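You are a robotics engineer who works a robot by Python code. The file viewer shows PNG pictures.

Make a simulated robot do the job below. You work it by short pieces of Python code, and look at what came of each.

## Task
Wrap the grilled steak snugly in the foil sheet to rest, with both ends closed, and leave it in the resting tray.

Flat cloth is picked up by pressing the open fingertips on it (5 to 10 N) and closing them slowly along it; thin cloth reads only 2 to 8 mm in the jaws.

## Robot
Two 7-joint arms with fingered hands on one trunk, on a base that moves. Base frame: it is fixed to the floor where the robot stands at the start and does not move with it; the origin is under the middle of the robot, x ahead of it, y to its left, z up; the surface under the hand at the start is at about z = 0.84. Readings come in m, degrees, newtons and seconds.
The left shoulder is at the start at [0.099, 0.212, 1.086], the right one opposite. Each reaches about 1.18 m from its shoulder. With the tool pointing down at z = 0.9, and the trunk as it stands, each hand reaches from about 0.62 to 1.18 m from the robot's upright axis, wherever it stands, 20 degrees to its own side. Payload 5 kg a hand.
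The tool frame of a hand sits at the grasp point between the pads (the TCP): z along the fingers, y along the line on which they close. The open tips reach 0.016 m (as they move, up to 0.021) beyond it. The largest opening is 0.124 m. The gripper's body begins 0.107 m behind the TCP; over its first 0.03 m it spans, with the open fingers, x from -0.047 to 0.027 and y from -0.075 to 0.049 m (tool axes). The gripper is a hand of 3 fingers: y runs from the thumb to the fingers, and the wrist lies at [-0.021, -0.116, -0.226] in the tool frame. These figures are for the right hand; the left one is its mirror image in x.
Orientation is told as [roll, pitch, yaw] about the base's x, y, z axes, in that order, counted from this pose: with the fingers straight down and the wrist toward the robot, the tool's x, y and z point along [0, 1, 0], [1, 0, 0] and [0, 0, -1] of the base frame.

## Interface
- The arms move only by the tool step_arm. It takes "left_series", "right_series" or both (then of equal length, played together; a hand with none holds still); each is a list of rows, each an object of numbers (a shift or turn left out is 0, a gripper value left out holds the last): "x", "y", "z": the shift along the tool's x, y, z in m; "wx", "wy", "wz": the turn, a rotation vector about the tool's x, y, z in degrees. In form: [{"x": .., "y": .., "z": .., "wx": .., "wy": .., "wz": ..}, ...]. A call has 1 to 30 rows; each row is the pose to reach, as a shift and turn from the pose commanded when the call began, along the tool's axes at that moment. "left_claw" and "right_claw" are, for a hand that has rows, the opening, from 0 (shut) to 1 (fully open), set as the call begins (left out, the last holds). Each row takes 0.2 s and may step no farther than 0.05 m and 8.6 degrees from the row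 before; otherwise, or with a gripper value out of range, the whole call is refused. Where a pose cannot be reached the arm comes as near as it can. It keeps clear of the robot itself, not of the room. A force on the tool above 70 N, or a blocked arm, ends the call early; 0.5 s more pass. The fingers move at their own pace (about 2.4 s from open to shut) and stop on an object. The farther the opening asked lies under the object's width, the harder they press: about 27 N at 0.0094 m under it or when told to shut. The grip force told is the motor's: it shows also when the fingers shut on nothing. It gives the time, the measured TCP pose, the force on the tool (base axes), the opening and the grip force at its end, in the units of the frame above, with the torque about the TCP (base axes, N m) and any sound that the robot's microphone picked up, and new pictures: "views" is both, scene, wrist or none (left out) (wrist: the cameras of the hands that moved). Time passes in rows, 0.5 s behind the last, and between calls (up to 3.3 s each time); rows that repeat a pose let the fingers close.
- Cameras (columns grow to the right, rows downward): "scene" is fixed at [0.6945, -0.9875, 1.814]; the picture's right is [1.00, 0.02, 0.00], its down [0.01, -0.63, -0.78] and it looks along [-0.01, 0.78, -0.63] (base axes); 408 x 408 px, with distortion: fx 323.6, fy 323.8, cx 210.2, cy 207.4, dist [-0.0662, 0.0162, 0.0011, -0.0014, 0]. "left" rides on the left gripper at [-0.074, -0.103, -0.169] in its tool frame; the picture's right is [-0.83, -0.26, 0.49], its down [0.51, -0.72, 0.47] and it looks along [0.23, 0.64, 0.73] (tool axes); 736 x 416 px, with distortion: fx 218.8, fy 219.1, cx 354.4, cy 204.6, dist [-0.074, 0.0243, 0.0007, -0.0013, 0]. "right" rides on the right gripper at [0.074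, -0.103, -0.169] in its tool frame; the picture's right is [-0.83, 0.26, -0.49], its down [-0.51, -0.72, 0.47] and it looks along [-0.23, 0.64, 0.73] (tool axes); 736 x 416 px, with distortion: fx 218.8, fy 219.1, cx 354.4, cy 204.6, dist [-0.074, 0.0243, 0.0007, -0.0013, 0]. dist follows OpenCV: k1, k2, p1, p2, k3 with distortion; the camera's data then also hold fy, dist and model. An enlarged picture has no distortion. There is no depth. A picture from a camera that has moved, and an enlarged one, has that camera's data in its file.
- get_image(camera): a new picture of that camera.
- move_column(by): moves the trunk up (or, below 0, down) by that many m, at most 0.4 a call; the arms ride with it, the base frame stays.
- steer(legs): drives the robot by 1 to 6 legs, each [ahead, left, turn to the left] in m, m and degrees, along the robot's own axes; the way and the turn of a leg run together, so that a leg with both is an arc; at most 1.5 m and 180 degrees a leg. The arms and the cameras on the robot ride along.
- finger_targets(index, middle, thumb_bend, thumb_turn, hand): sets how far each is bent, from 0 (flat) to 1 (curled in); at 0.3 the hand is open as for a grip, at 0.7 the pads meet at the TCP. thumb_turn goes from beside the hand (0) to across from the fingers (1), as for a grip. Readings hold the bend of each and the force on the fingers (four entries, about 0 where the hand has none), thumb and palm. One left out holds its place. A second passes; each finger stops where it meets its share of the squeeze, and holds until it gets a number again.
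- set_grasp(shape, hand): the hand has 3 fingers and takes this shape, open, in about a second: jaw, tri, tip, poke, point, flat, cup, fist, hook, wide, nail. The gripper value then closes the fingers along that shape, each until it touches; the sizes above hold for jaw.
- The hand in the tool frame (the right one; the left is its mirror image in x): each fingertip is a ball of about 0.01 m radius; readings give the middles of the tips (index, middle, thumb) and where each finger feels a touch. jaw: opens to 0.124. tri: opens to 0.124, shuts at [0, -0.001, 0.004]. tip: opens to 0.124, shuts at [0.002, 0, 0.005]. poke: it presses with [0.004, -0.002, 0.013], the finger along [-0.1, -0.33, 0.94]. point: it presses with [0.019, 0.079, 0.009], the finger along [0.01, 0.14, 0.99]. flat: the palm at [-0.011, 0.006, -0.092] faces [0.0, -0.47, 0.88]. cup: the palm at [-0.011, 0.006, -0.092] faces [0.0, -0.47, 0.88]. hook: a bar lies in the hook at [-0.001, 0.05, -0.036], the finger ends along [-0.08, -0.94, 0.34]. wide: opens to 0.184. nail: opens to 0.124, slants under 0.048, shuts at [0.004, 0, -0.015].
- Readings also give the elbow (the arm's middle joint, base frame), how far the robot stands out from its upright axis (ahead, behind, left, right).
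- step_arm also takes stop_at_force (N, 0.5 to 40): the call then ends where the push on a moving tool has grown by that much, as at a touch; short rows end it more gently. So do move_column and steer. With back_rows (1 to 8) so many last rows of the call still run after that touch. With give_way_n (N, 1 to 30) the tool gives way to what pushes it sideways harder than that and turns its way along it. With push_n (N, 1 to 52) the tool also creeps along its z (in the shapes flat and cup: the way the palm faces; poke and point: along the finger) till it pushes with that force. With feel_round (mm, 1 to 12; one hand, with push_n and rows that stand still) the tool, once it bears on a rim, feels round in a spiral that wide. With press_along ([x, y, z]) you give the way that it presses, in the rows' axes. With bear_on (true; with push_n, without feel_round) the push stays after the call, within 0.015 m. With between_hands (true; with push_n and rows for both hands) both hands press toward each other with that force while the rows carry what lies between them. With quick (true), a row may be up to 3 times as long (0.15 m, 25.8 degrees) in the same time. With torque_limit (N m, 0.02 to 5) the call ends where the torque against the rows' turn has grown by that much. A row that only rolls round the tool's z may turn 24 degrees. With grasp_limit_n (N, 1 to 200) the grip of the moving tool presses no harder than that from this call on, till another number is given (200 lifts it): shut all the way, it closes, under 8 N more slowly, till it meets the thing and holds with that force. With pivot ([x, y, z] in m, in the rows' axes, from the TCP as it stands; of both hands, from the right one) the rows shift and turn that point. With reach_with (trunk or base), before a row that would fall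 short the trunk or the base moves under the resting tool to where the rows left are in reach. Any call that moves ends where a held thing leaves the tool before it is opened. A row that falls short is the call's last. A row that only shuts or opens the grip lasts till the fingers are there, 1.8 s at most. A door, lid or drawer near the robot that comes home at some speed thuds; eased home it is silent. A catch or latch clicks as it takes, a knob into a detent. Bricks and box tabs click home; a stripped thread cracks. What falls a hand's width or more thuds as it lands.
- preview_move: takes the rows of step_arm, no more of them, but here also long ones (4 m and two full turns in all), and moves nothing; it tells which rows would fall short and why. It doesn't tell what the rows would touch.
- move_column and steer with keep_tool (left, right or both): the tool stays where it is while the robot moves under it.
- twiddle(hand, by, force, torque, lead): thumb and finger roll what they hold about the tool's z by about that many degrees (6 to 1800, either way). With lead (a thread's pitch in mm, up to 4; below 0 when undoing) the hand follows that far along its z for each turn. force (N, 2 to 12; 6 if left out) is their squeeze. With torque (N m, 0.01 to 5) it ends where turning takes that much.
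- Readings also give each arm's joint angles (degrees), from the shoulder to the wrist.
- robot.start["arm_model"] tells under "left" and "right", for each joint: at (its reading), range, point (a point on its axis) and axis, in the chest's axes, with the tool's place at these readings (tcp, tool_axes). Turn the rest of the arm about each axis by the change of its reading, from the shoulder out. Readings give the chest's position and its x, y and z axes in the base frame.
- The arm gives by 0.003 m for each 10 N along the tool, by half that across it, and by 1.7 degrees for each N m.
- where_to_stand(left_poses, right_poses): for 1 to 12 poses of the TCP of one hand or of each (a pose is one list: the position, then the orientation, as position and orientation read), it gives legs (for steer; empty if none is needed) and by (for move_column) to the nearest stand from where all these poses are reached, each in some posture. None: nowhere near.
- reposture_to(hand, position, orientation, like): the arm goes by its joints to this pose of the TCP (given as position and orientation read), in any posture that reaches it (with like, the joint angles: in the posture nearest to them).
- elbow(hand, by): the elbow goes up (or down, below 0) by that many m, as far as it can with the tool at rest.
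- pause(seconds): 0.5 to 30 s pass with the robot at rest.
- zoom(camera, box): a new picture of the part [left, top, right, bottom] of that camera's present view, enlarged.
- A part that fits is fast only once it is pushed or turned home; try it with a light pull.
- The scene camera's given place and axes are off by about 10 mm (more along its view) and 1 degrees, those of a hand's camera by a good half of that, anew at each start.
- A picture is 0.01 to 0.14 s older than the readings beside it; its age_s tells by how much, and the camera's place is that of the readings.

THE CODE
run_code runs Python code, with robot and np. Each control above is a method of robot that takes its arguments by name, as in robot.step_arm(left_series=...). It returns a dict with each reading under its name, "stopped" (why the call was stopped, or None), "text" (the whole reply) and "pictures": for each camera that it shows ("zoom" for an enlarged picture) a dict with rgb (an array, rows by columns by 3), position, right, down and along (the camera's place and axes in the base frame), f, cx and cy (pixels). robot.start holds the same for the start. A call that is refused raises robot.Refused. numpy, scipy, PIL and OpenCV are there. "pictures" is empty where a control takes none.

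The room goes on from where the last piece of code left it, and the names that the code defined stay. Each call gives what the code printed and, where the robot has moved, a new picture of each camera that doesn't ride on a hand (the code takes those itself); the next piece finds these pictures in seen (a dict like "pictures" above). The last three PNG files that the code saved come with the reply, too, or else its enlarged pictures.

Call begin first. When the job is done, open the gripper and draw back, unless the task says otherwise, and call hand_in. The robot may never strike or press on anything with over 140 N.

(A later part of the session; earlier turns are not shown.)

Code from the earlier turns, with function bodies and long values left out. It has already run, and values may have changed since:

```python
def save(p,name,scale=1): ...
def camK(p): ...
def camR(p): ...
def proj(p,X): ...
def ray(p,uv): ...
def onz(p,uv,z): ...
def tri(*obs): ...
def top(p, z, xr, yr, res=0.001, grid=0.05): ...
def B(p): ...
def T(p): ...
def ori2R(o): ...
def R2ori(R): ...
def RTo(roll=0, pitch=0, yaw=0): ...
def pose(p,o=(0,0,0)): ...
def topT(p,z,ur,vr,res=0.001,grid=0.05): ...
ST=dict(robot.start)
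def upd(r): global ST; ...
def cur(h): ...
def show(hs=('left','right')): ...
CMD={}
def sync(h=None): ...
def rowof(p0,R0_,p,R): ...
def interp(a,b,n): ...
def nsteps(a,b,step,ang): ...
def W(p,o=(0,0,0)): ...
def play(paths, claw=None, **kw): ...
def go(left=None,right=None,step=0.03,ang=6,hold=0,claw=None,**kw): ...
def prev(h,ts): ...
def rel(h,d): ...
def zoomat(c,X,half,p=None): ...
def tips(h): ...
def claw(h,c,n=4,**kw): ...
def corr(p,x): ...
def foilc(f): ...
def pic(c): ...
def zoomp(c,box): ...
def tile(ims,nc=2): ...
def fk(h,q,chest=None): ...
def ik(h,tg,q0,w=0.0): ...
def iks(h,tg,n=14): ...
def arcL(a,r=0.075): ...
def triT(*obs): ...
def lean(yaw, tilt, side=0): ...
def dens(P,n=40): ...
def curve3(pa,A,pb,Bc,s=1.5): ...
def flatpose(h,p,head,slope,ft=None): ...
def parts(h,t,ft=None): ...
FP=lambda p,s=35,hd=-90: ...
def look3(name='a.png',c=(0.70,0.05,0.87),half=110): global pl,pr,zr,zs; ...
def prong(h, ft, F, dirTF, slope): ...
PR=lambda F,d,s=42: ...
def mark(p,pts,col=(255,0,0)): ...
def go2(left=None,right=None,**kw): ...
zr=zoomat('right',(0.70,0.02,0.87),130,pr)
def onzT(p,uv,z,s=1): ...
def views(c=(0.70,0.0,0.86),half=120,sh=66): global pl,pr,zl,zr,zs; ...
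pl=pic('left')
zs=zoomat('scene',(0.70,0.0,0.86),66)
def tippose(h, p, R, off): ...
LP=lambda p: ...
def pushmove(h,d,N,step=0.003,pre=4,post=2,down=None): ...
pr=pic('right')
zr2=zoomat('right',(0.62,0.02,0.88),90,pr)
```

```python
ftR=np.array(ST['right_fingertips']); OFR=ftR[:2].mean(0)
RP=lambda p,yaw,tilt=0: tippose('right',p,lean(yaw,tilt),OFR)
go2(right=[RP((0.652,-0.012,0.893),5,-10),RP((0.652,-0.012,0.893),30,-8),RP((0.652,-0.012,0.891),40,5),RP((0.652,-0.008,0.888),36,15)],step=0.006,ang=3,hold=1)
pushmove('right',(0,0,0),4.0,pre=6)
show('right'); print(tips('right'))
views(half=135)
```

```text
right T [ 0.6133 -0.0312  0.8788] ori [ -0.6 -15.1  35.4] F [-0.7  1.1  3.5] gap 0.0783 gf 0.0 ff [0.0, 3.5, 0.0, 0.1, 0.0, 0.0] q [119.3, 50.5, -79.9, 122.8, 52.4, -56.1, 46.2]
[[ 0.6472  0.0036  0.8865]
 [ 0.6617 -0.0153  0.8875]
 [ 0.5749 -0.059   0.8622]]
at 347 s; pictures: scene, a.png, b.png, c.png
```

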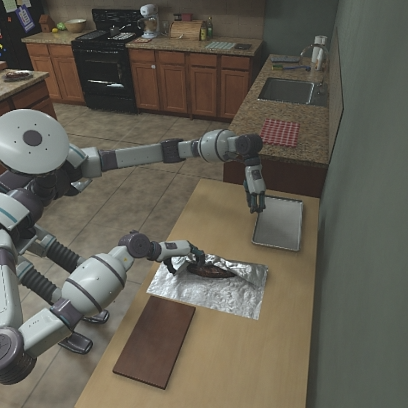

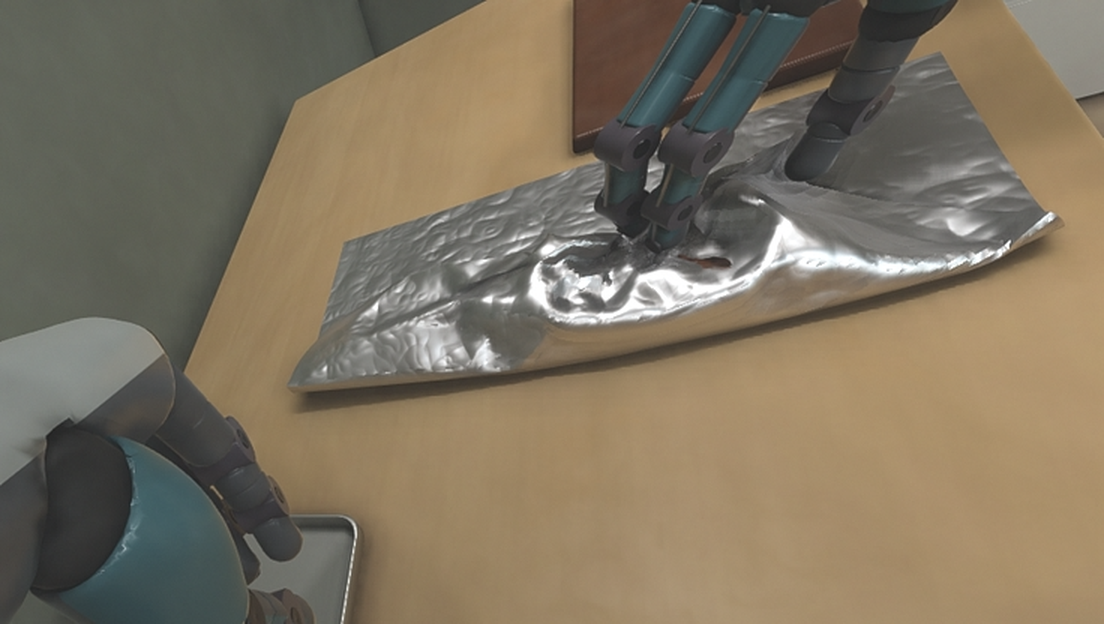

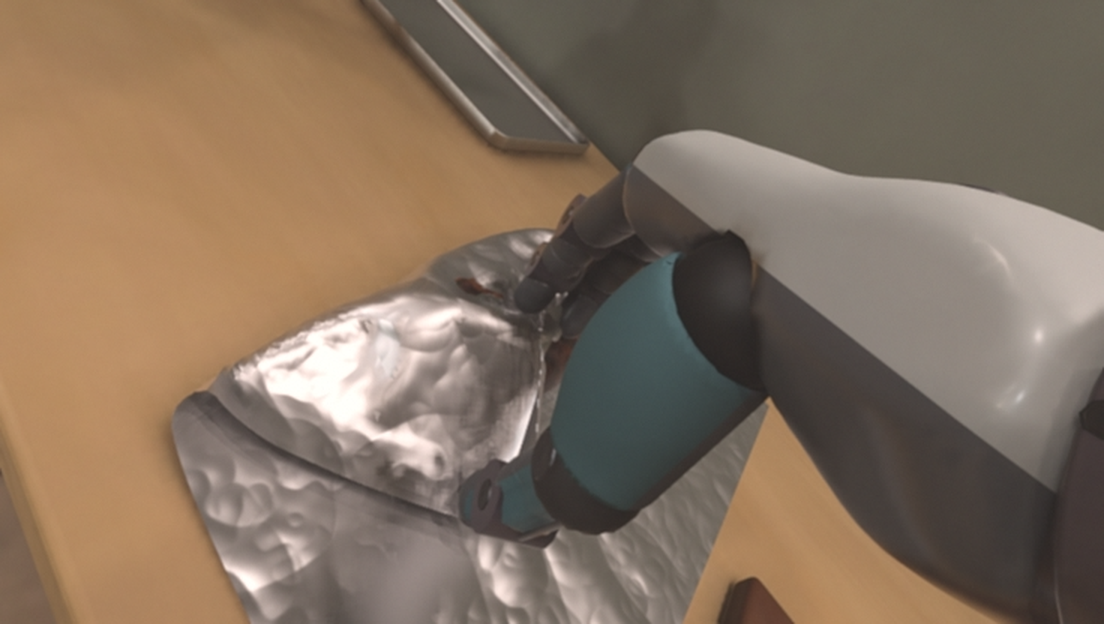

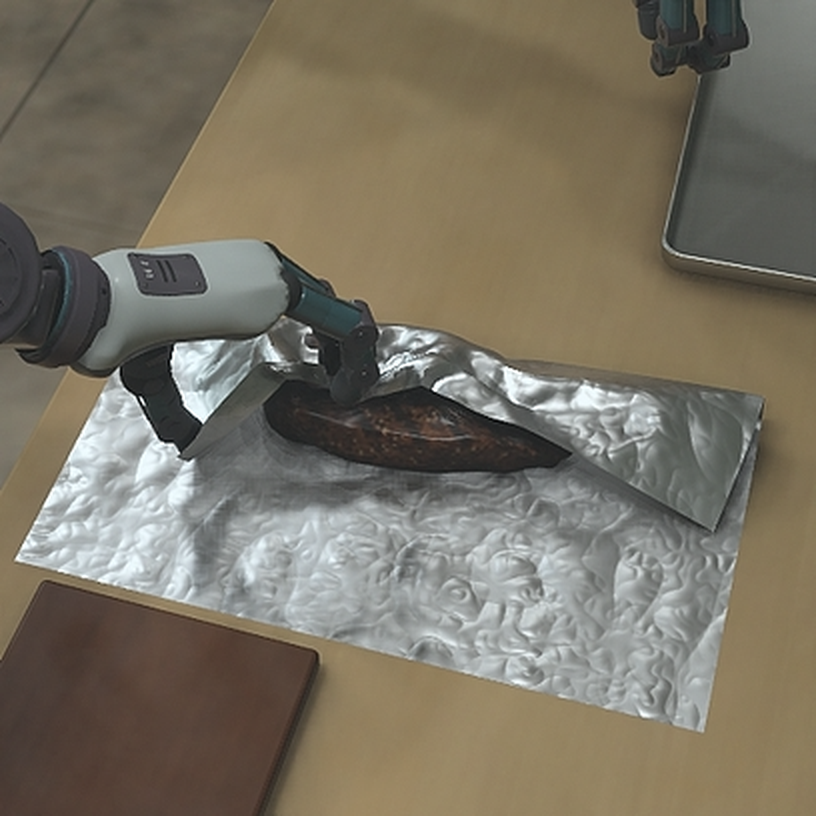

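```python
claw('left',0.2,2)
ftL=np.array(ST['left_fingertips']); print(ftL)
def press(h,p,R,off=(0,0,0.005),N=6,zs=None,zmin=0.845,up=0.03,quiet=False):
    # p: (u,v) of the tool point off; descend with stop, then push N
    z0=zs if zs is not None else 0.89
    go2(**{h:tippose(h,(p[0],p[1],z0),R,off)},step=0.02)
    go2(**{h:tippose(h,(p[0],p[1],zmin),R,off)},step=0.004,stop_at_force=3)
    pushmove(h,(0,0,0),N,pre=5,post=0)
    if not quiet: print(h,'pressed',np.round(tips(h),3).tolist(),np.round(T(ST[h+'_wrist_force']),1),ST[h+'_finger forces'])
    if up: go2(**{h:rel(h,(0,0,up))},step=0.01)
go(left=W((0.865,0.05,0.94),lean(-75,0)))
press('left',(0.865,0.022),lean(-75,0),up=0)
views(half=135)
```

```text
[[-0.008   0.0226  0.0047]
 [ 0.0159  0.0218  0.0051]
 [-0.0006 -0.0227  0.0047]]
stopped: stopped in row 11 (left hand): the force on the tool changed by as much as was asked; the commanded pose now lies on the row's line, as far along as the tool got
left pressed [[0.863, -0.002, 0.851], [0.887, 0.004, 0.852], [0.86, 0.043, 0.852]] [0.3 0.1 6.3] [4.2, 0.1, 0.0, 0.1, 0.1, 0.0]
at 357 s; pictures: scene, a.png, b.png, c.png
```

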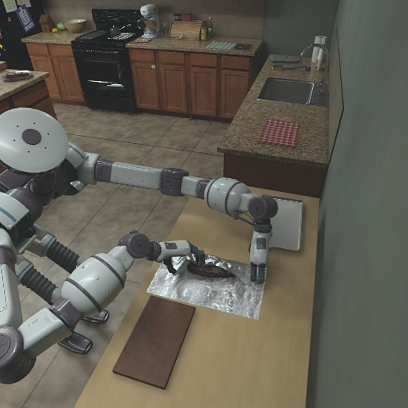

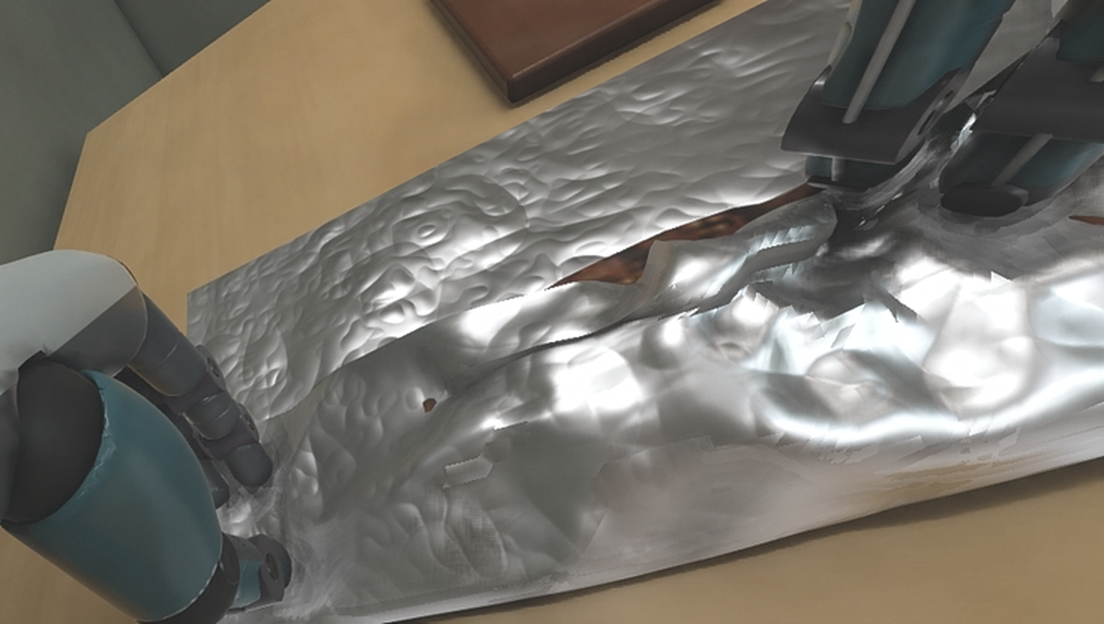

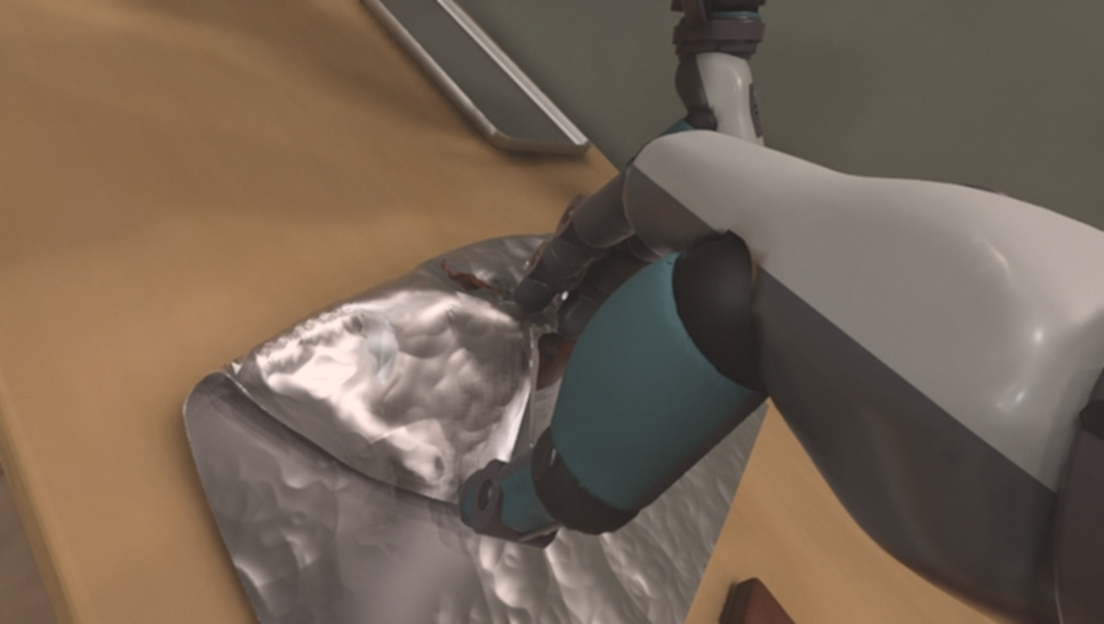

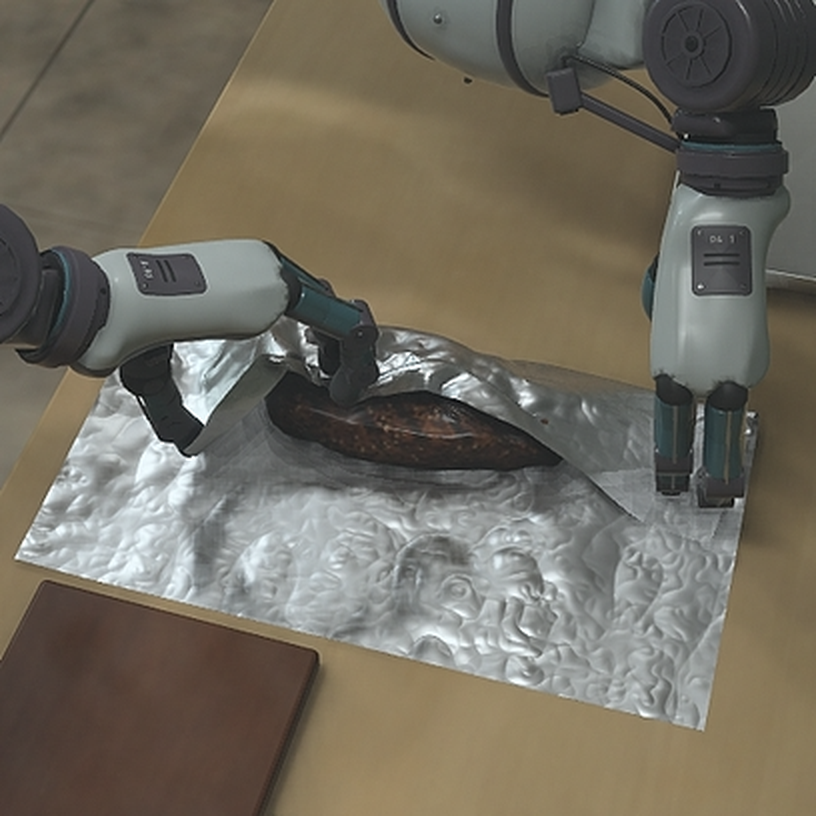

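```python
go2(right=rel('right',(0,0,0.05)),step=0.01)
go(right=W((0.545,0.0,0.94),lean(60,0)),claw=0.2)
save(pic('left'),'l.png')
press('right',(0.545,0.002),lean(60,0),up=0)
a=zoomat('scene',(0.7,0,0.86),66)
go2(left=rel('left',(0,0,0.04)),right=rel('right',(0,0,0.04)),step=0.01)
go(left=W((0.78,0.16,0.99),lean(-35,-10)),right=W((0.48,-0.14,0.97),(0,0,15)))
views(half=140)
```

```text
stopped: stopped in row 12 (right hand): the force on the tool changed by as much as was asked; the commanded pose now lies on the row's line, as far along as the tool got
right pressed [[0.548, 0.024, 0.851], [0.57, 0.012, 0.851], [0.536, -0.012, 0.853]] [0.1 1.9 5.6] [2.9, 0.0, 0.1, 0.0, 0.0, 0.0]
at 370 s; pictures: scene, a.png, b.png, c.png
```

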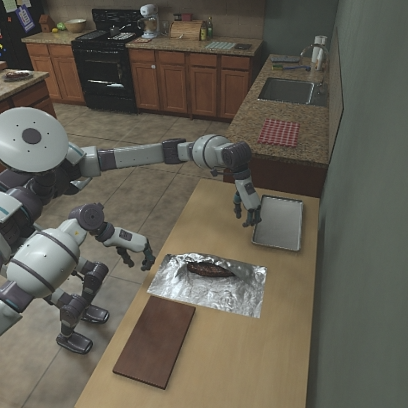

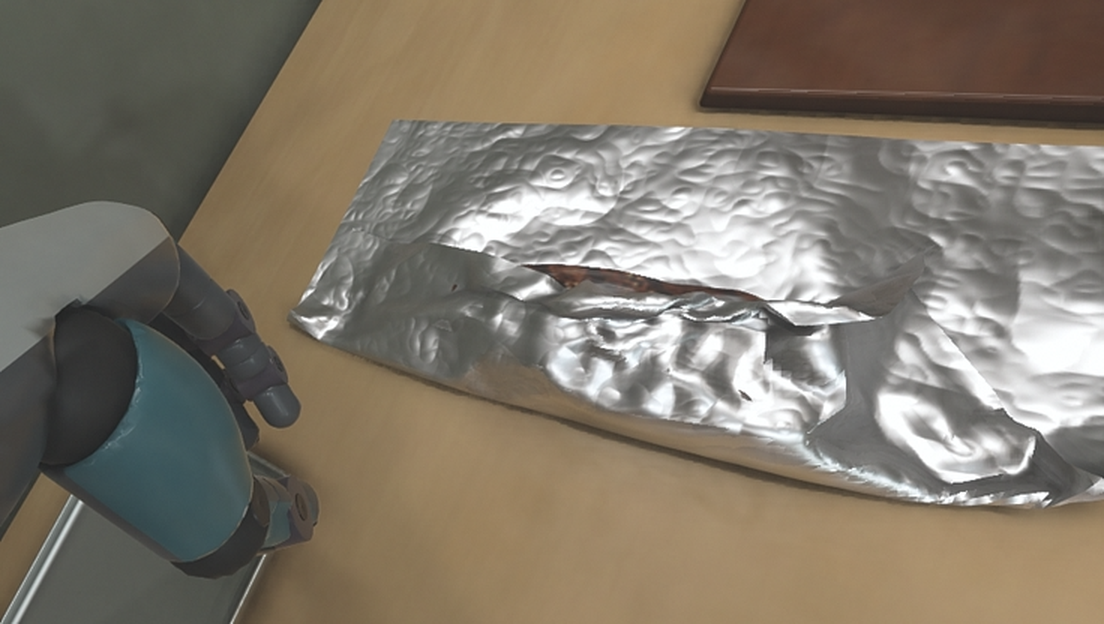

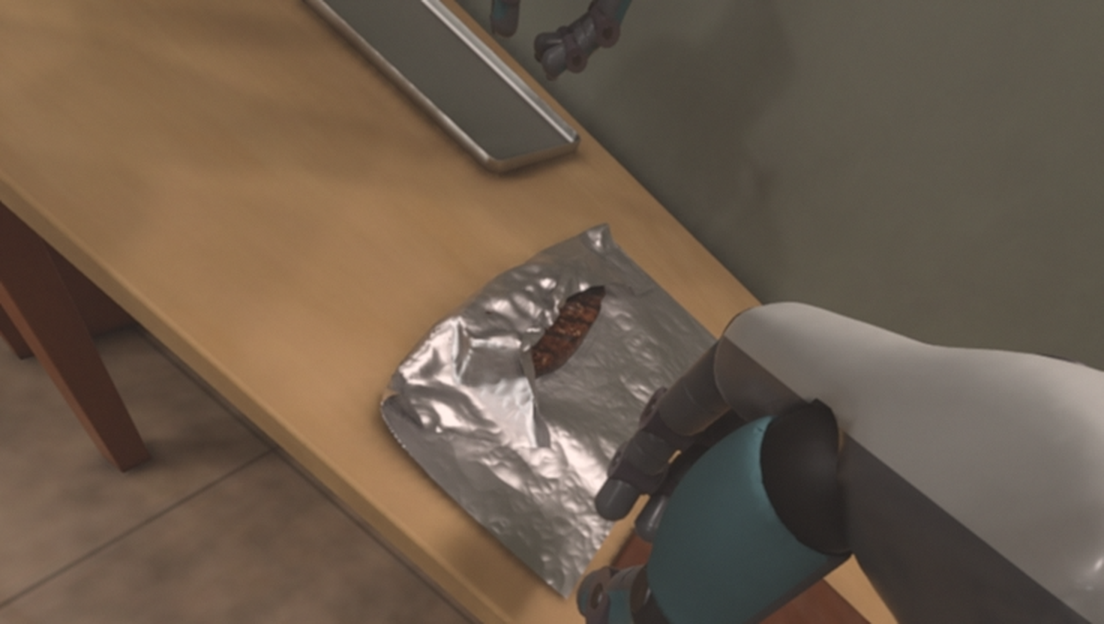

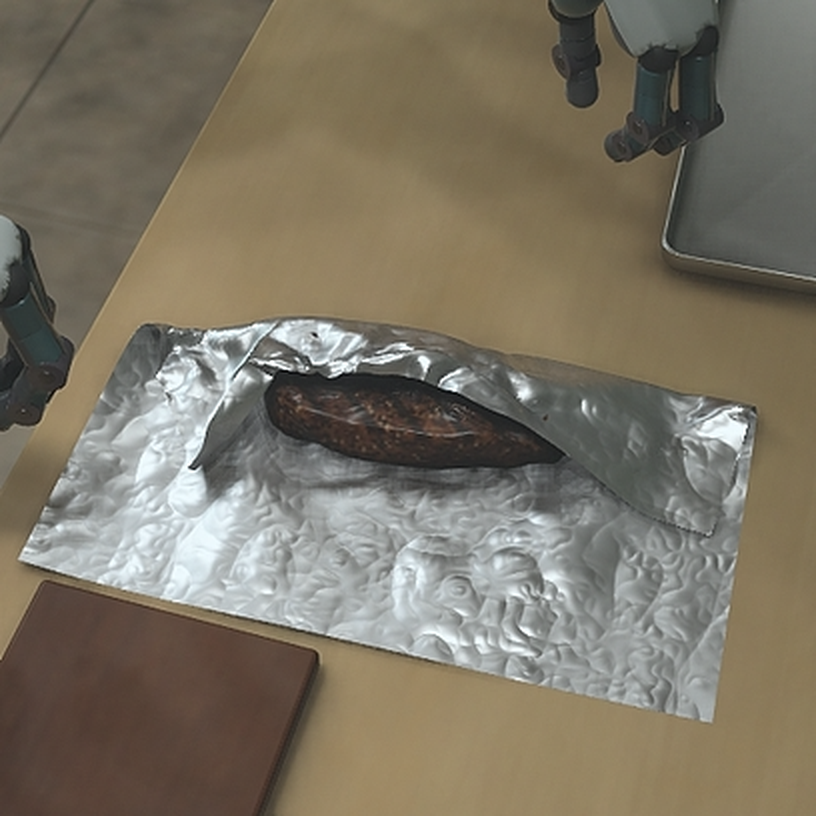

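```python
go(right=[W((0.58,-0.26,0.98),lean(40,10)),W((0.72,-0.30,0.93),lean(50,25))],left=[W((0.76,0.02,0.98),lean(-45,0))]*2)
show()
pr=pic('right'); z1=zoomat('right',(0.70,-0.12,0.85),125,pr); save(z1,'a.png',1.5)
pl=pic('left'); topT(pl,0.845,(0.46,0.95),(-0.22,0.12),0.0006).save('b.png')
```

```text
left T [0.7609 0.0202 0.9794] ori [  0.    0.  -44.8] F [0.7 0.5 0.6] gap 0.0261 gf 0.0 ff [0.0, 0.1, 0.0, 0.0, 0.0, 0.0] q [121.3, 28.5, -63.6, 83.7, 77.6, -76.0, 6.5]
right T [ 0.7206 -0.3036  0.9296] ori [  0.  -24.7  49.9] F [-0.5 -0.   0.2] gap 0.0268 gf 0.1 ff [0.0, 0.1, 0.0, 0.1, 0.0, 0.0] q [113.8, 67.3, -70.3, 95.2, 115.9, -42.1, -34.6]
at 374 s; pictures: scene, a.png, b.png
```

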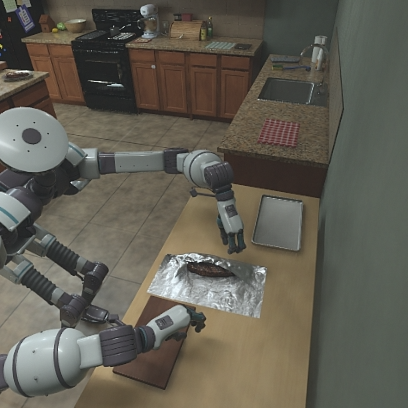

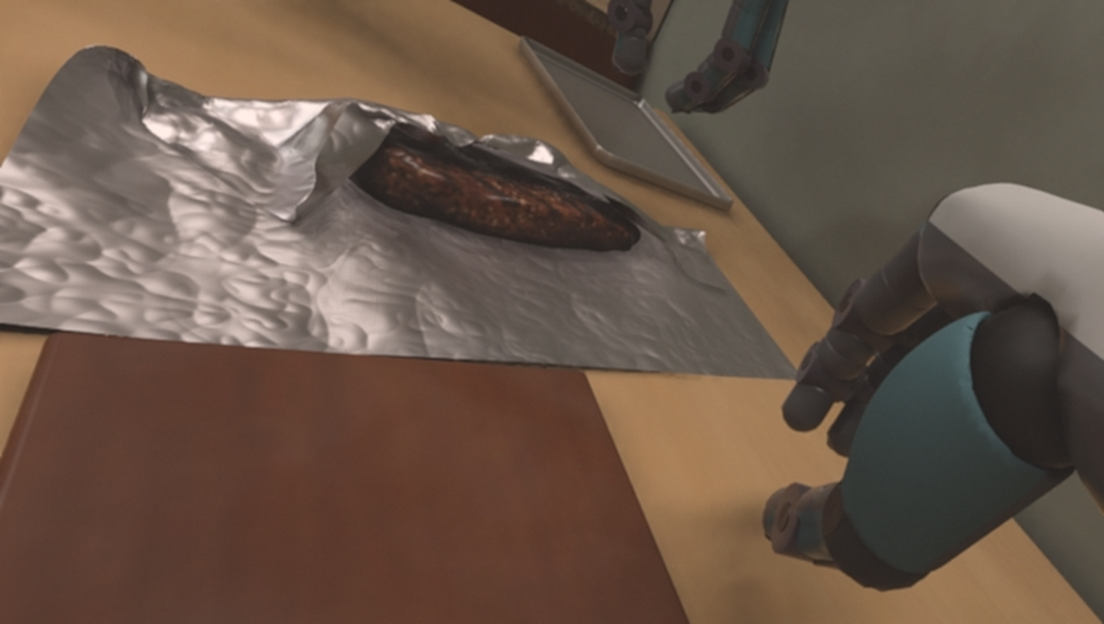

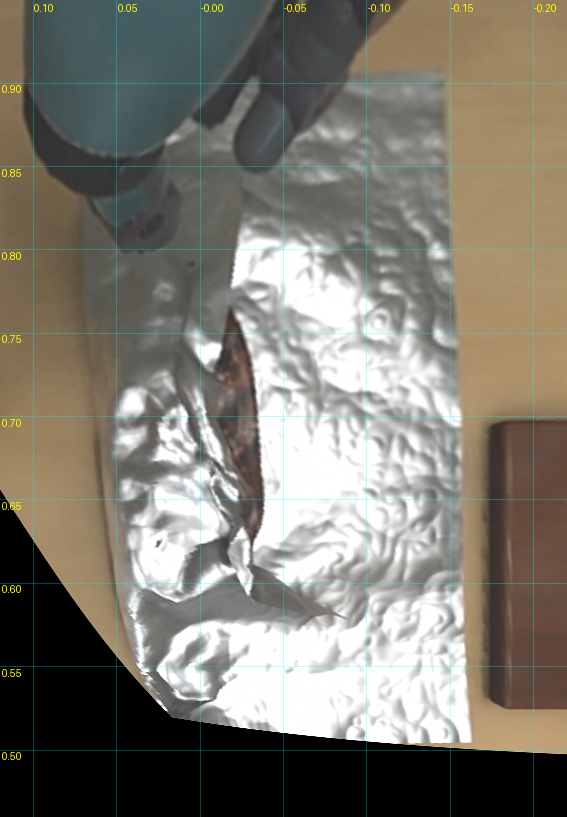

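```python
go(right=[W((0.58,-0.2,0.98),lean(40,5)),W((0.55,-0.02,0.92),lean(60,0))],left=[W((0.82,0.03,0.96),lean(-60,0)),W((0.865,0.01,0.92),lean(-75,0))])
go2(left=W((0.865,0.01,0.864),lean(-75,0)),right=W((0.553,-0.015,0.864),lean(60,0)),step=0.008)
play({h:[CMD[h]]*8 for h in ('left','right')},push_n=6)
show()
d=(-0.058,0.05,0)
play({h:interp(CMD[h],rel(h,d),20)+[rel(h,d)]*2 for h in ('left','right')},push_n=6)
show()
go2(left=rel('left',(0,0,0.04)),right=rel('right',(0,0,0.04)),step=0.01)
go(left=W((0.70,0.10,0.99),lean(-45,0)),right=W((0.47,-0.2,0.97),(0,0,25)))
pl=pic('left'); topT(pl,0.845,(0.40,0.90),(-0.22,0.16),0.0006).save('a.png')
zs=zoomat('scene',(0.66,0.04,0.86),70); save(zs,'b.png',2)
```

```text
left T [0.8639 0.011  0.8555] ori [ -0.1   0.  -74.8] F [0.9 0.  6.2] gap 0.0242 gf 0.1 ff [0.9, 0.0, 0.0, 0.0, 2.0, 0.0] q [118.4, 12.4, -61.4, 43.6, 92.2, -76.9, -49.6]
right T [ 0.5518 -0.0173  0.8559] ori [ 0.1  0.  59.9] F [-0.4  0.4  6.2] gap 0.0268 gf 0.0 ff [1.7, 0.0, 0.0, 0.0, 3.1, 0.1] q [123.7, 46.9, -83.7, 118.0, 81.5, -58.4, 13.8]
left T [0.8083 0.0607 0.8565] ori [  0.1   0.1 -75. ] F [ 1.4 -1.3  6.4] gap 0.023 gf 0.0 ff [1.2, 0.1, 0.0, 0.1, 3.3, 0.0] q [113.6, 23.8, -59.8, 63.7, 91.6, -77.7, -41.7]
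right T [0.4951 0.0325 0.8555] ori [-0.1  0.1 59.8] F [ 1.4 -1.6  4.9] gap 0.0265 gf 0.1 ff [1.6, 0.1, 0.1, 0.0, 1.9, 0.0] q [123.4, 43.0, -83.4, 124.8, 74.8, -61.1, 25.9]
at 391 s; pictures: scene, a.png, b.png
```

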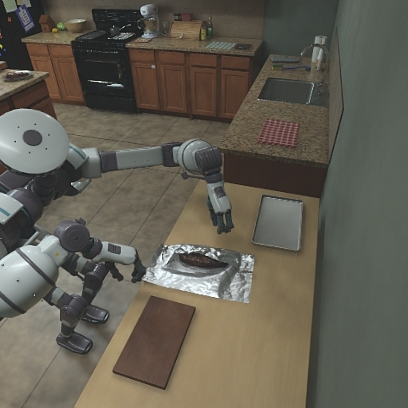

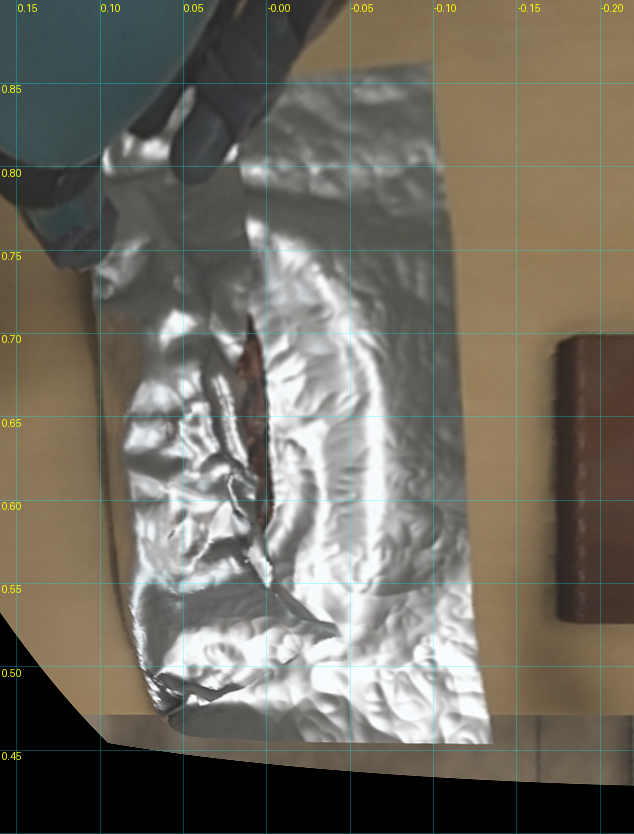

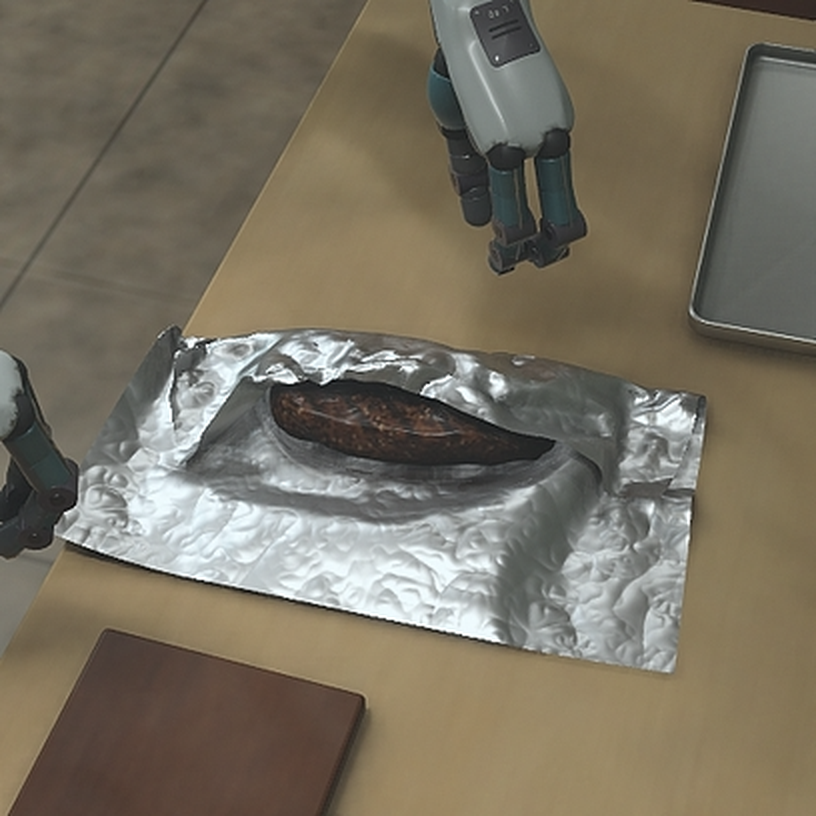

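```python
go(right=[W((0.56,-0.26,0.98),lean(40,10)),W((0.66,-0.28,0.93),lean(50,25))],left=[W((0.68,0.12,0.99),lean(-45,0))]*2)
pr=pic('right'); z1=zoomat('right',(0.64,-0.08,0.85),150,pr); save(z1,'a.png',1.5)
go(right=W((0.66,-0.14,0.99),lean(45,0)))
pr=pic('right'); z2=zoomat('right',(0.64,-0.06,0.85),150,pr); save(z2,'b.png',1.5)
topT(pr,0.852,(0.40,0.90),(-0.22,0.16),0.0006).save('c.png')
```

```text
at 395 s; pictures: scene, a.png, b.png, c.png
```

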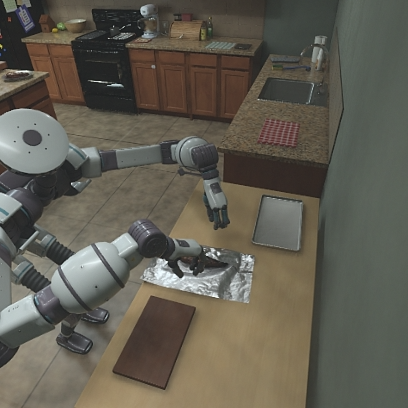

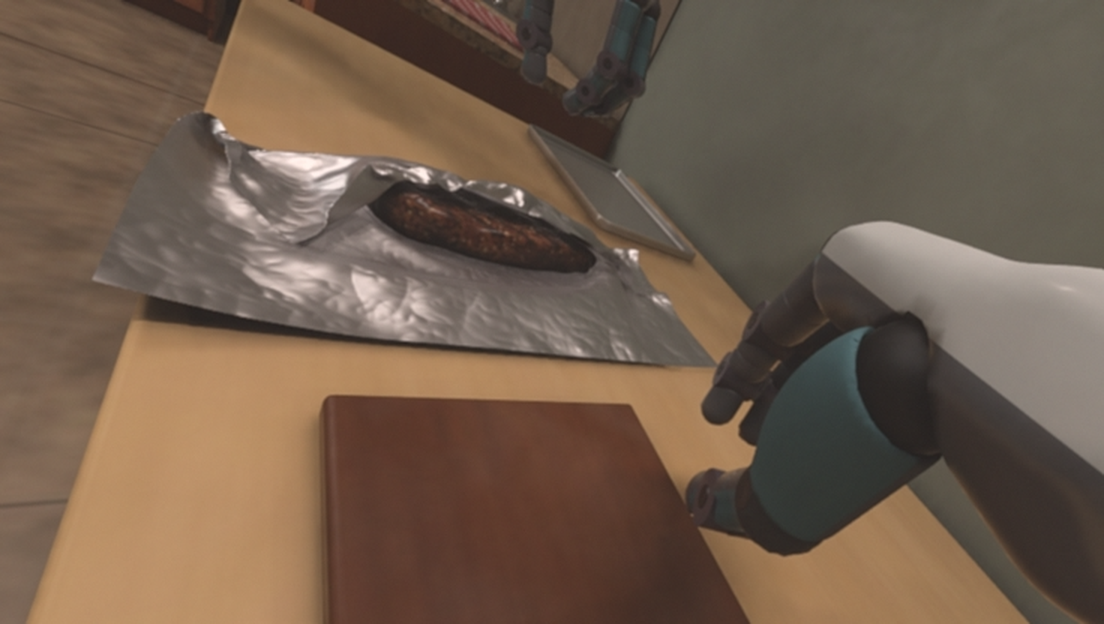

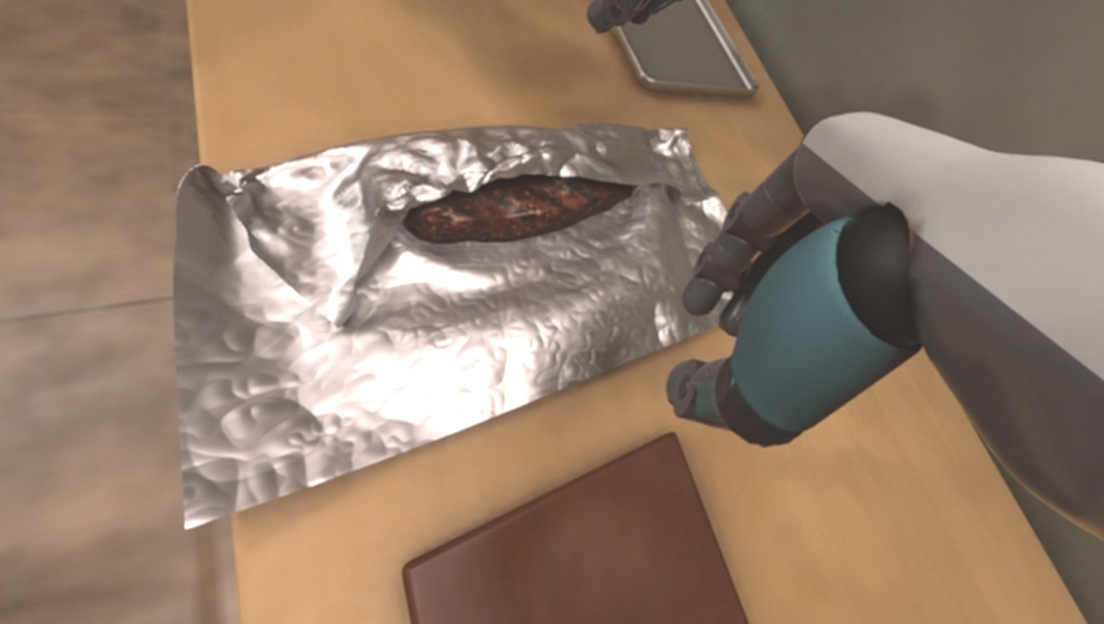

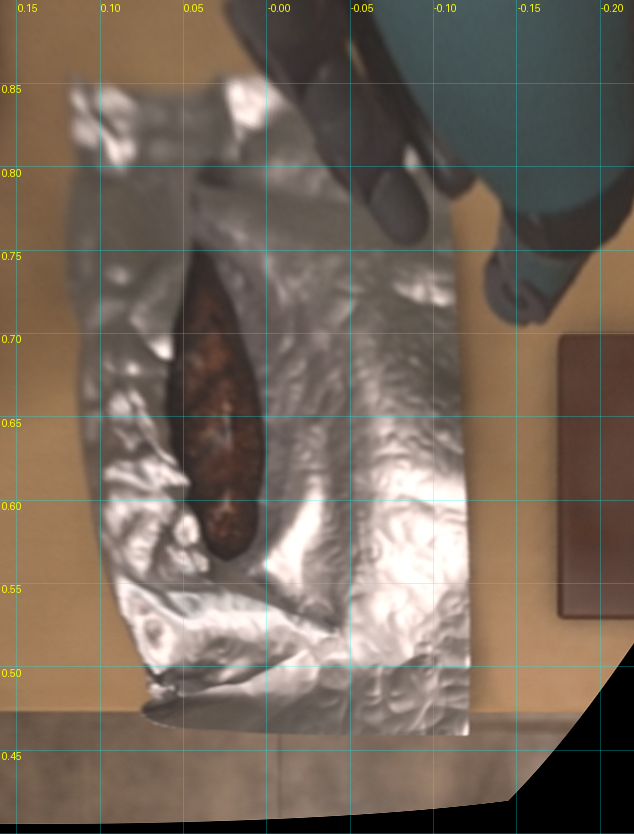

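```python
curve3(z1,[(93,280),(150,296),(230,315),(330,334),(430,345),(520,353),(600,360)],z2,[(186,528),(240,511),(340,477),(450,434),(550,394),(640,360),(715,328)])
upd(robot.set_grasp(shape='flat',hand='right'))
upd(robot.finger_targets(thumb_bend=0.35,thumb_turn=0.12,hand='right')); upd(robot.pause(seconds=9))
F3=np.array(ST['right_fingertips']); print(F3,ST['right_bend'])
upd(robot.pause(seconds=3)); F3=np.array(ST['right_fingertips']); print(F3,ST['right_bend'])
QR=lambda F,d,s=42: prong('right',F3,F,d,s)
for t in (QR((0.47,-0.10,0.853),(0.17,0.085,0.0)),QR((0.72,-0.08,0.86),(0.19,0.02,0.0)),QR((0.74,0.07,0.89),(0.19,0.02,0.0))):
    print(parts('right',t,F3),np.round(ik('right',t,np.array(ST['right_joint angles']),0.01)[0]))
```

```text
(93, 280) [ 0.463 -0.122  0.862] 0.0001
(150, 296) [ 0.476 -0.122  0.858] 0.0001
(230, 315) [ 0.499 -0.122  0.853] 0.0002
(330, 334) [ 0.534 -0.121  0.848] 0.0001
(430, 345) [ 0.58  -0.12   0.846] 0.0005
(520, 353) [ 0.636 -0.118  0.847] 0.0004
(600, 360) [ 0.702 -0.117  0.848] 0.0
[[ 0.0163  0.1159 -0.0255]
 [-0.0151  0.1308 -0.0239]
 [ 0.1286 -0.038  -0.0764]] [0.01, 0.0, 0.33, 0.13]
[[ 0.0163  0.1159 -0.0255]
 [-0.0151  0.1308 -0.0239]
 [ 0.1288 -0.037  -0.0776]] [0.01, 0.0, 0.35, 0.15]
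{'i': array([ 0.47 , -0.1  ,  0.853]), 'm': array([ 0.504, -0.102,  0.857]), 'th': array([ 0.294, -0.188,  0.853]), 'wrist': array([ 0.364, -0.362,  0.977]), 'cam': array([ 0.297, -0.292,  0.923])} [119.  85. -94. 135.  93. -28. -19.]
{'i': array([ 0.72, -0.08,  0.86]), 'm': array([ 0.752, -0.094,  0.864]), 'th': array([ 0.524, -0.101,  0.86 ]), 'wrist': array([ 0.529, -0.288,  0.984]), 'cam': array([ 0.49 , -0.199,  0.93 ])} [114.  63. -84. 115.  63. -36.  21.]
{'i': array([0.74, 0.07, 0.89]), 'm': array([0.772, 0.056, 0.894]), 'th': array([0.544, 0.049, 0.89 ]), 'wrist': array([ 0.549, -0.138,  1.014]), 'cam': array([ 0.51 , -0.049,  0.96 ])} [114.  46. -79. 113.  52. -48.  35.]
at 410 s; pictures: scene
```

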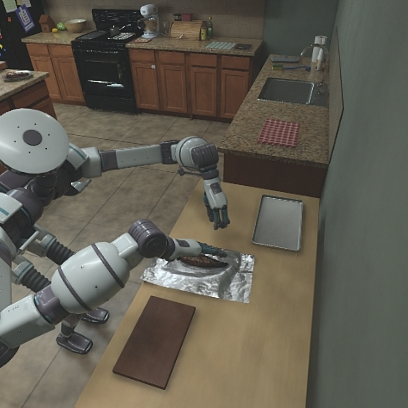

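```python
D1=(0.18,0.06,-0.004)
path=[QR((0.55,-0.17,0.97),D1),QR((0.42,-0.17,0.92),D1),QR((0.412,-0.16,0.838),D1),QR((0.412,-0.085,0.836),D1)]
print(prev('right',path)[:300]); print(parts('right',path[-1],F3))
go(left=W((0.66,0.10,0.99),lean(-60,0)))
go(right=path[:3],step=0.02); go(right=path[3],step=0.008)
show('right'); print(tips('right'))
pl=pic('left'); save(zoomat('left',(0.48,-0.09,0.86),70,pl),'a.png'); save(zoomat('scene',(0.52,-0.06,0.86),50),'b.png',1.5)
```

```text
right hand would fall short: row 4 (row 4: joint 4 at its end (1 is at the shoulder); short by 0.064 m and 0.0 degrees; the last pose is in reach with the trunk moved by 0.1 m; with reach_with the robot looks for a place from which the rows are in reach)
right fingertips at the last pose, as now ben
{'i': array([ 0.412, -0.085,  0.836]), 'm': array([ 0.446, -0.092,  0.84 ]), 'th': array([ 0.225, -0.147,  0.84 ]), 'wrist': array([ 0.273, -0.329,  0.965]), 'cam': array([ 0.215, -0.25 ,  0.911])}
!! off right 0.0665 0.4
time: 416.5
left_position: [0.665, -0.0745, 0.9849]
left_orientation: [0.0, 0.0, -75.1]
left_wrist_force: [-0.2, -0.2, -0.1]
left_torque: [-0.01, 0.03, 0.0]
left_finger_gap: 0.0242
left_finger_force: 0.0
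left_shape: jaw
left_bend: [0.62, 0.62, 0.62, 1.0]
left_finger forces: [0.1, 0.0, 0.0, 0.0, 0.0, 0.0]
left_fingertips: [[-0.0078, 0.0222, 0.005], [0.0153, 0.0218, 0.0056], [-0.0001, -0.0229, 0.003
right T [ 0.365  -0.2458  0.7789] ori [ -1.7 -15.8  53.9] F [ 0.9 -0.1  0.1] gap 0.1814 gf 0.1 ff [0.0, 0.1, 0.1, 0.0, 0.0, 0.1] q [107.6, 97.7, -88.8, 144.0, 83.6, -24.5, -10.8]
[[ 0.4119 -0.1522  0.8348]
 [ 0.4469 -0.1579  0.8379]
 [ 0.2258 -0.2131  0.8402]]
at 417 s; pictures: scene, a.png, b.png
```

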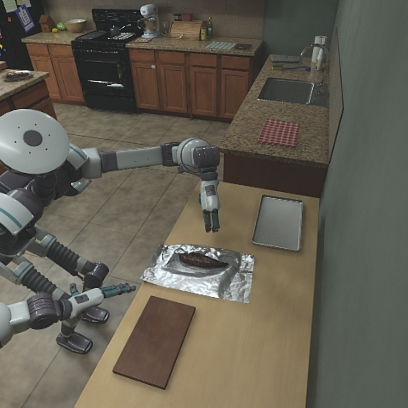

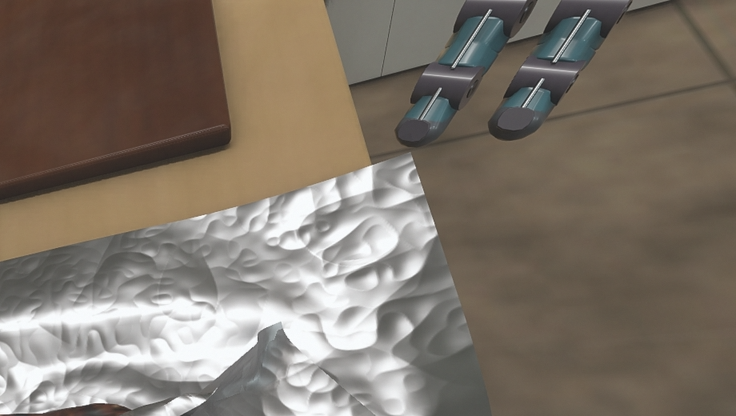

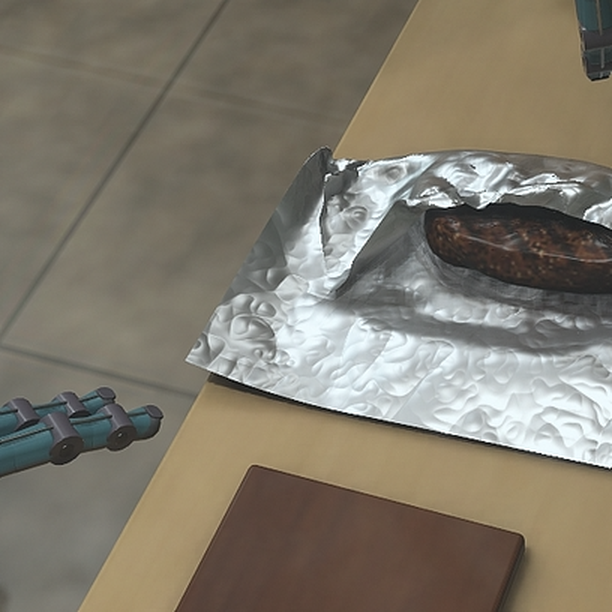

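```python
r=upd(robot.steer(legs=[[-0.08,0,0]],keep_tool='both')); sync(); show(); print(ST['robot x, y, heading'])
D1=(0.175,0.075,-0.004)
path=[QR((0.415,-0.15,0.838),D1),QR((0.418,-0.088,0.838),D1)]
print(prev('right',path)[:200])
go2(right=path,step=0.008)
print(tips('right'))
pl=pic('left'); save(zoomat('left',(0.48,-0.09,0.86),70,pl),'a.png'); save(zoomat('scene',(0.52,-0.06,0.86),50),'b.png',1.5)
```

```text
left T [0.6612 0.1007 0.9858] ori [ -0.2  -0.1 -60. ] F [ 1.3  0.2 -0.3] gap 0.0242 gf 0.1 ff [0.1, 0.0, 0.0, 0.0, 0.0, 0.1] q [119.5, 34.8, -58.1, 83.4, 89.4, -80.3, -14.8]
right T [ 0.3662 -0.2451  0.7793] ori [ -1.8 -15.8  53.9] F [ 0.5 -0.2  0.4] gap 0.1821 gf 0.0 ff [0.0, 0.0, 0.0, 0.1, 0.0, 0.0] q [107.8, 88.7, -84.7, 134.8, 87.4, -27.6, -11.9]
[-0.192, 0.0474, -14.5]
every row is in reach
right fingertips at the last pose, as now bent (base frame): [[0.379, -0.195, 0.839], [0.412, -0.206, 0.843], [0.184, -0.222, 0.842]]
[[ 0.4166 -0.0888  0.8375]
 [ 0.452  -0.0917  0.8406]
 [ 0.2362 -0.1657  0.8406]]
at 422 s; pictures: scene, a.png, b.png
```

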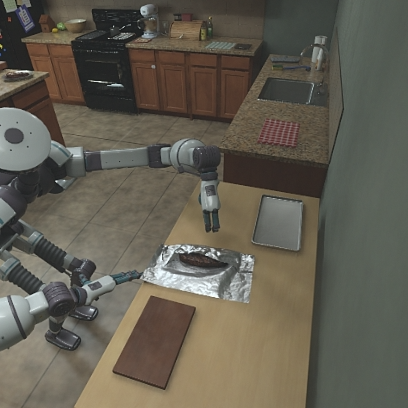

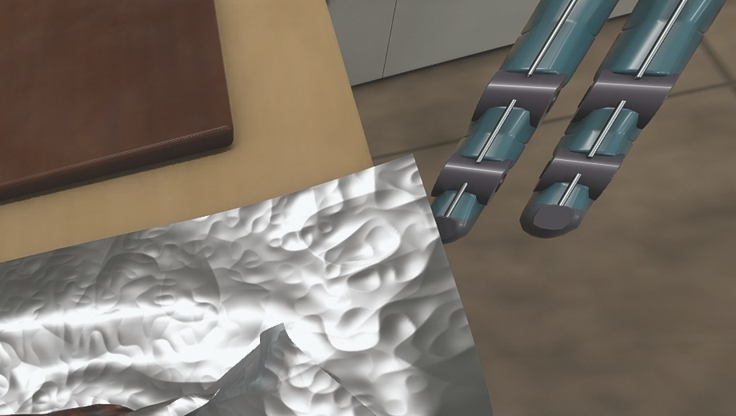

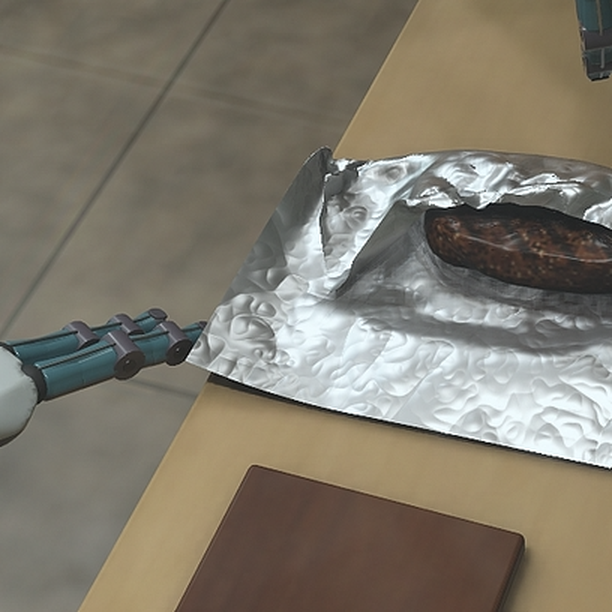

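```python
def QM(m,d,s=42):
    t=prong('right',F3,(0,0,0),d,s); off=T(t[0]+t[1]@F3[1]); return prong('right',F3,np.array(m)-off,d,s)
go2(right=[QM((0.452,-0.108,0.840),D1,36),QM((0.460,-0.108,0.843),D1,36),QM((0.467,-0.107,0.854),D1,36),QM((0.48,-0.102,0.858),D1,36),QM((0.51,-0.09,0.86),D1,36)],step=0.004)
show('right'); print(tips('right'))
pl=pic('left'); save(zoomat('left',(0.50,-0.09,0.86),70,pl),'a.png'); save(zoomat('scene',(0.54,-0.06,0.86),50),'b.png',1.5)
```

```text
right T [ 0.4307 -0.1776  0.7945] ori [  3.4 -19.6  57. ] F [1.  0.3 0.3] gap 0.1822 gf 0.0 ff [0.0, 0.1, 0.1, 0.0, 0.0, 0.0] q [107.1, 76.0, -81.0, 125.6, 97.0, -29.0, -16.8]
[[ 0.4721 -0.0865  0.8585]
 [ 0.5075 -0.0897  0.86  ]
 [ 0.2916 -0.1635  0.861 ]]
at 429 s; pictures: scene, a.png, b.png
```

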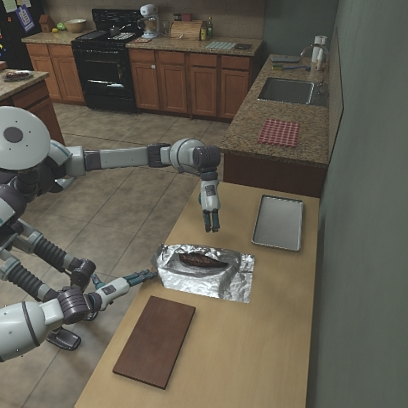

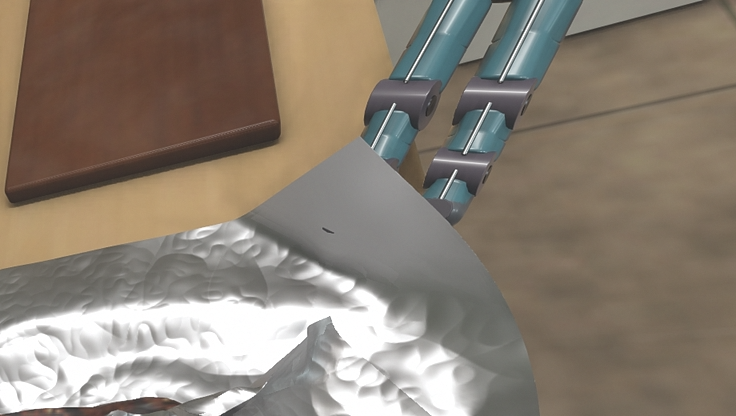

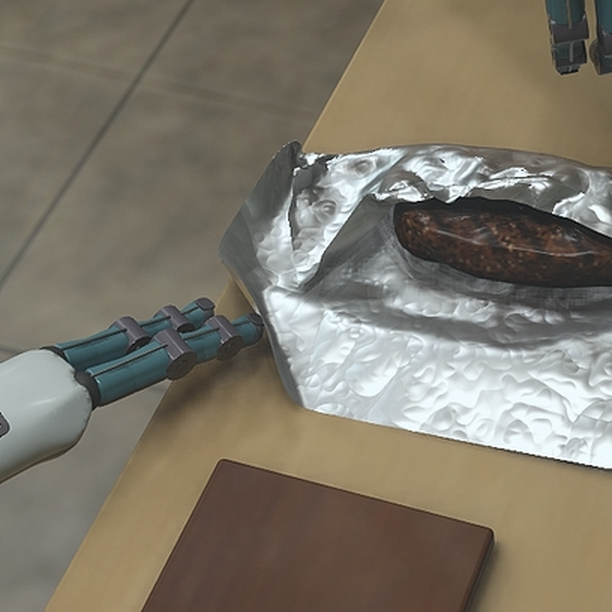

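```python
za=zoomat('left',(0.50,-0.09,0.86),70,pl); zs=zoomat('scene',(0.54,-0.06,0.86),50)
print('corner',triT((za,(360,138),1),(zs,(219,253),1.5)))
print('hinge right',triT((za,(240,217),1),(zs,(305,407),1.5)))
curve3(za,[(360,138),(400,170),(440,215),(480,270),(515,330),(535,390)],zs,[(219,253),(226,228),(245,200),(262,175),(280,150),(295,141)],s=1) if False else None
pr=pic('right'); save(pr,'a.png',1.5)
```

```text
corner (array([ 0.5016, -0.083 ,  0.9191]), [0.0057, 0.0057])
hinge right (array([ 0.5551, -0.119 ,  0.8397]), [0.003, 0.003])
at 429 s; pictures: a.png
```

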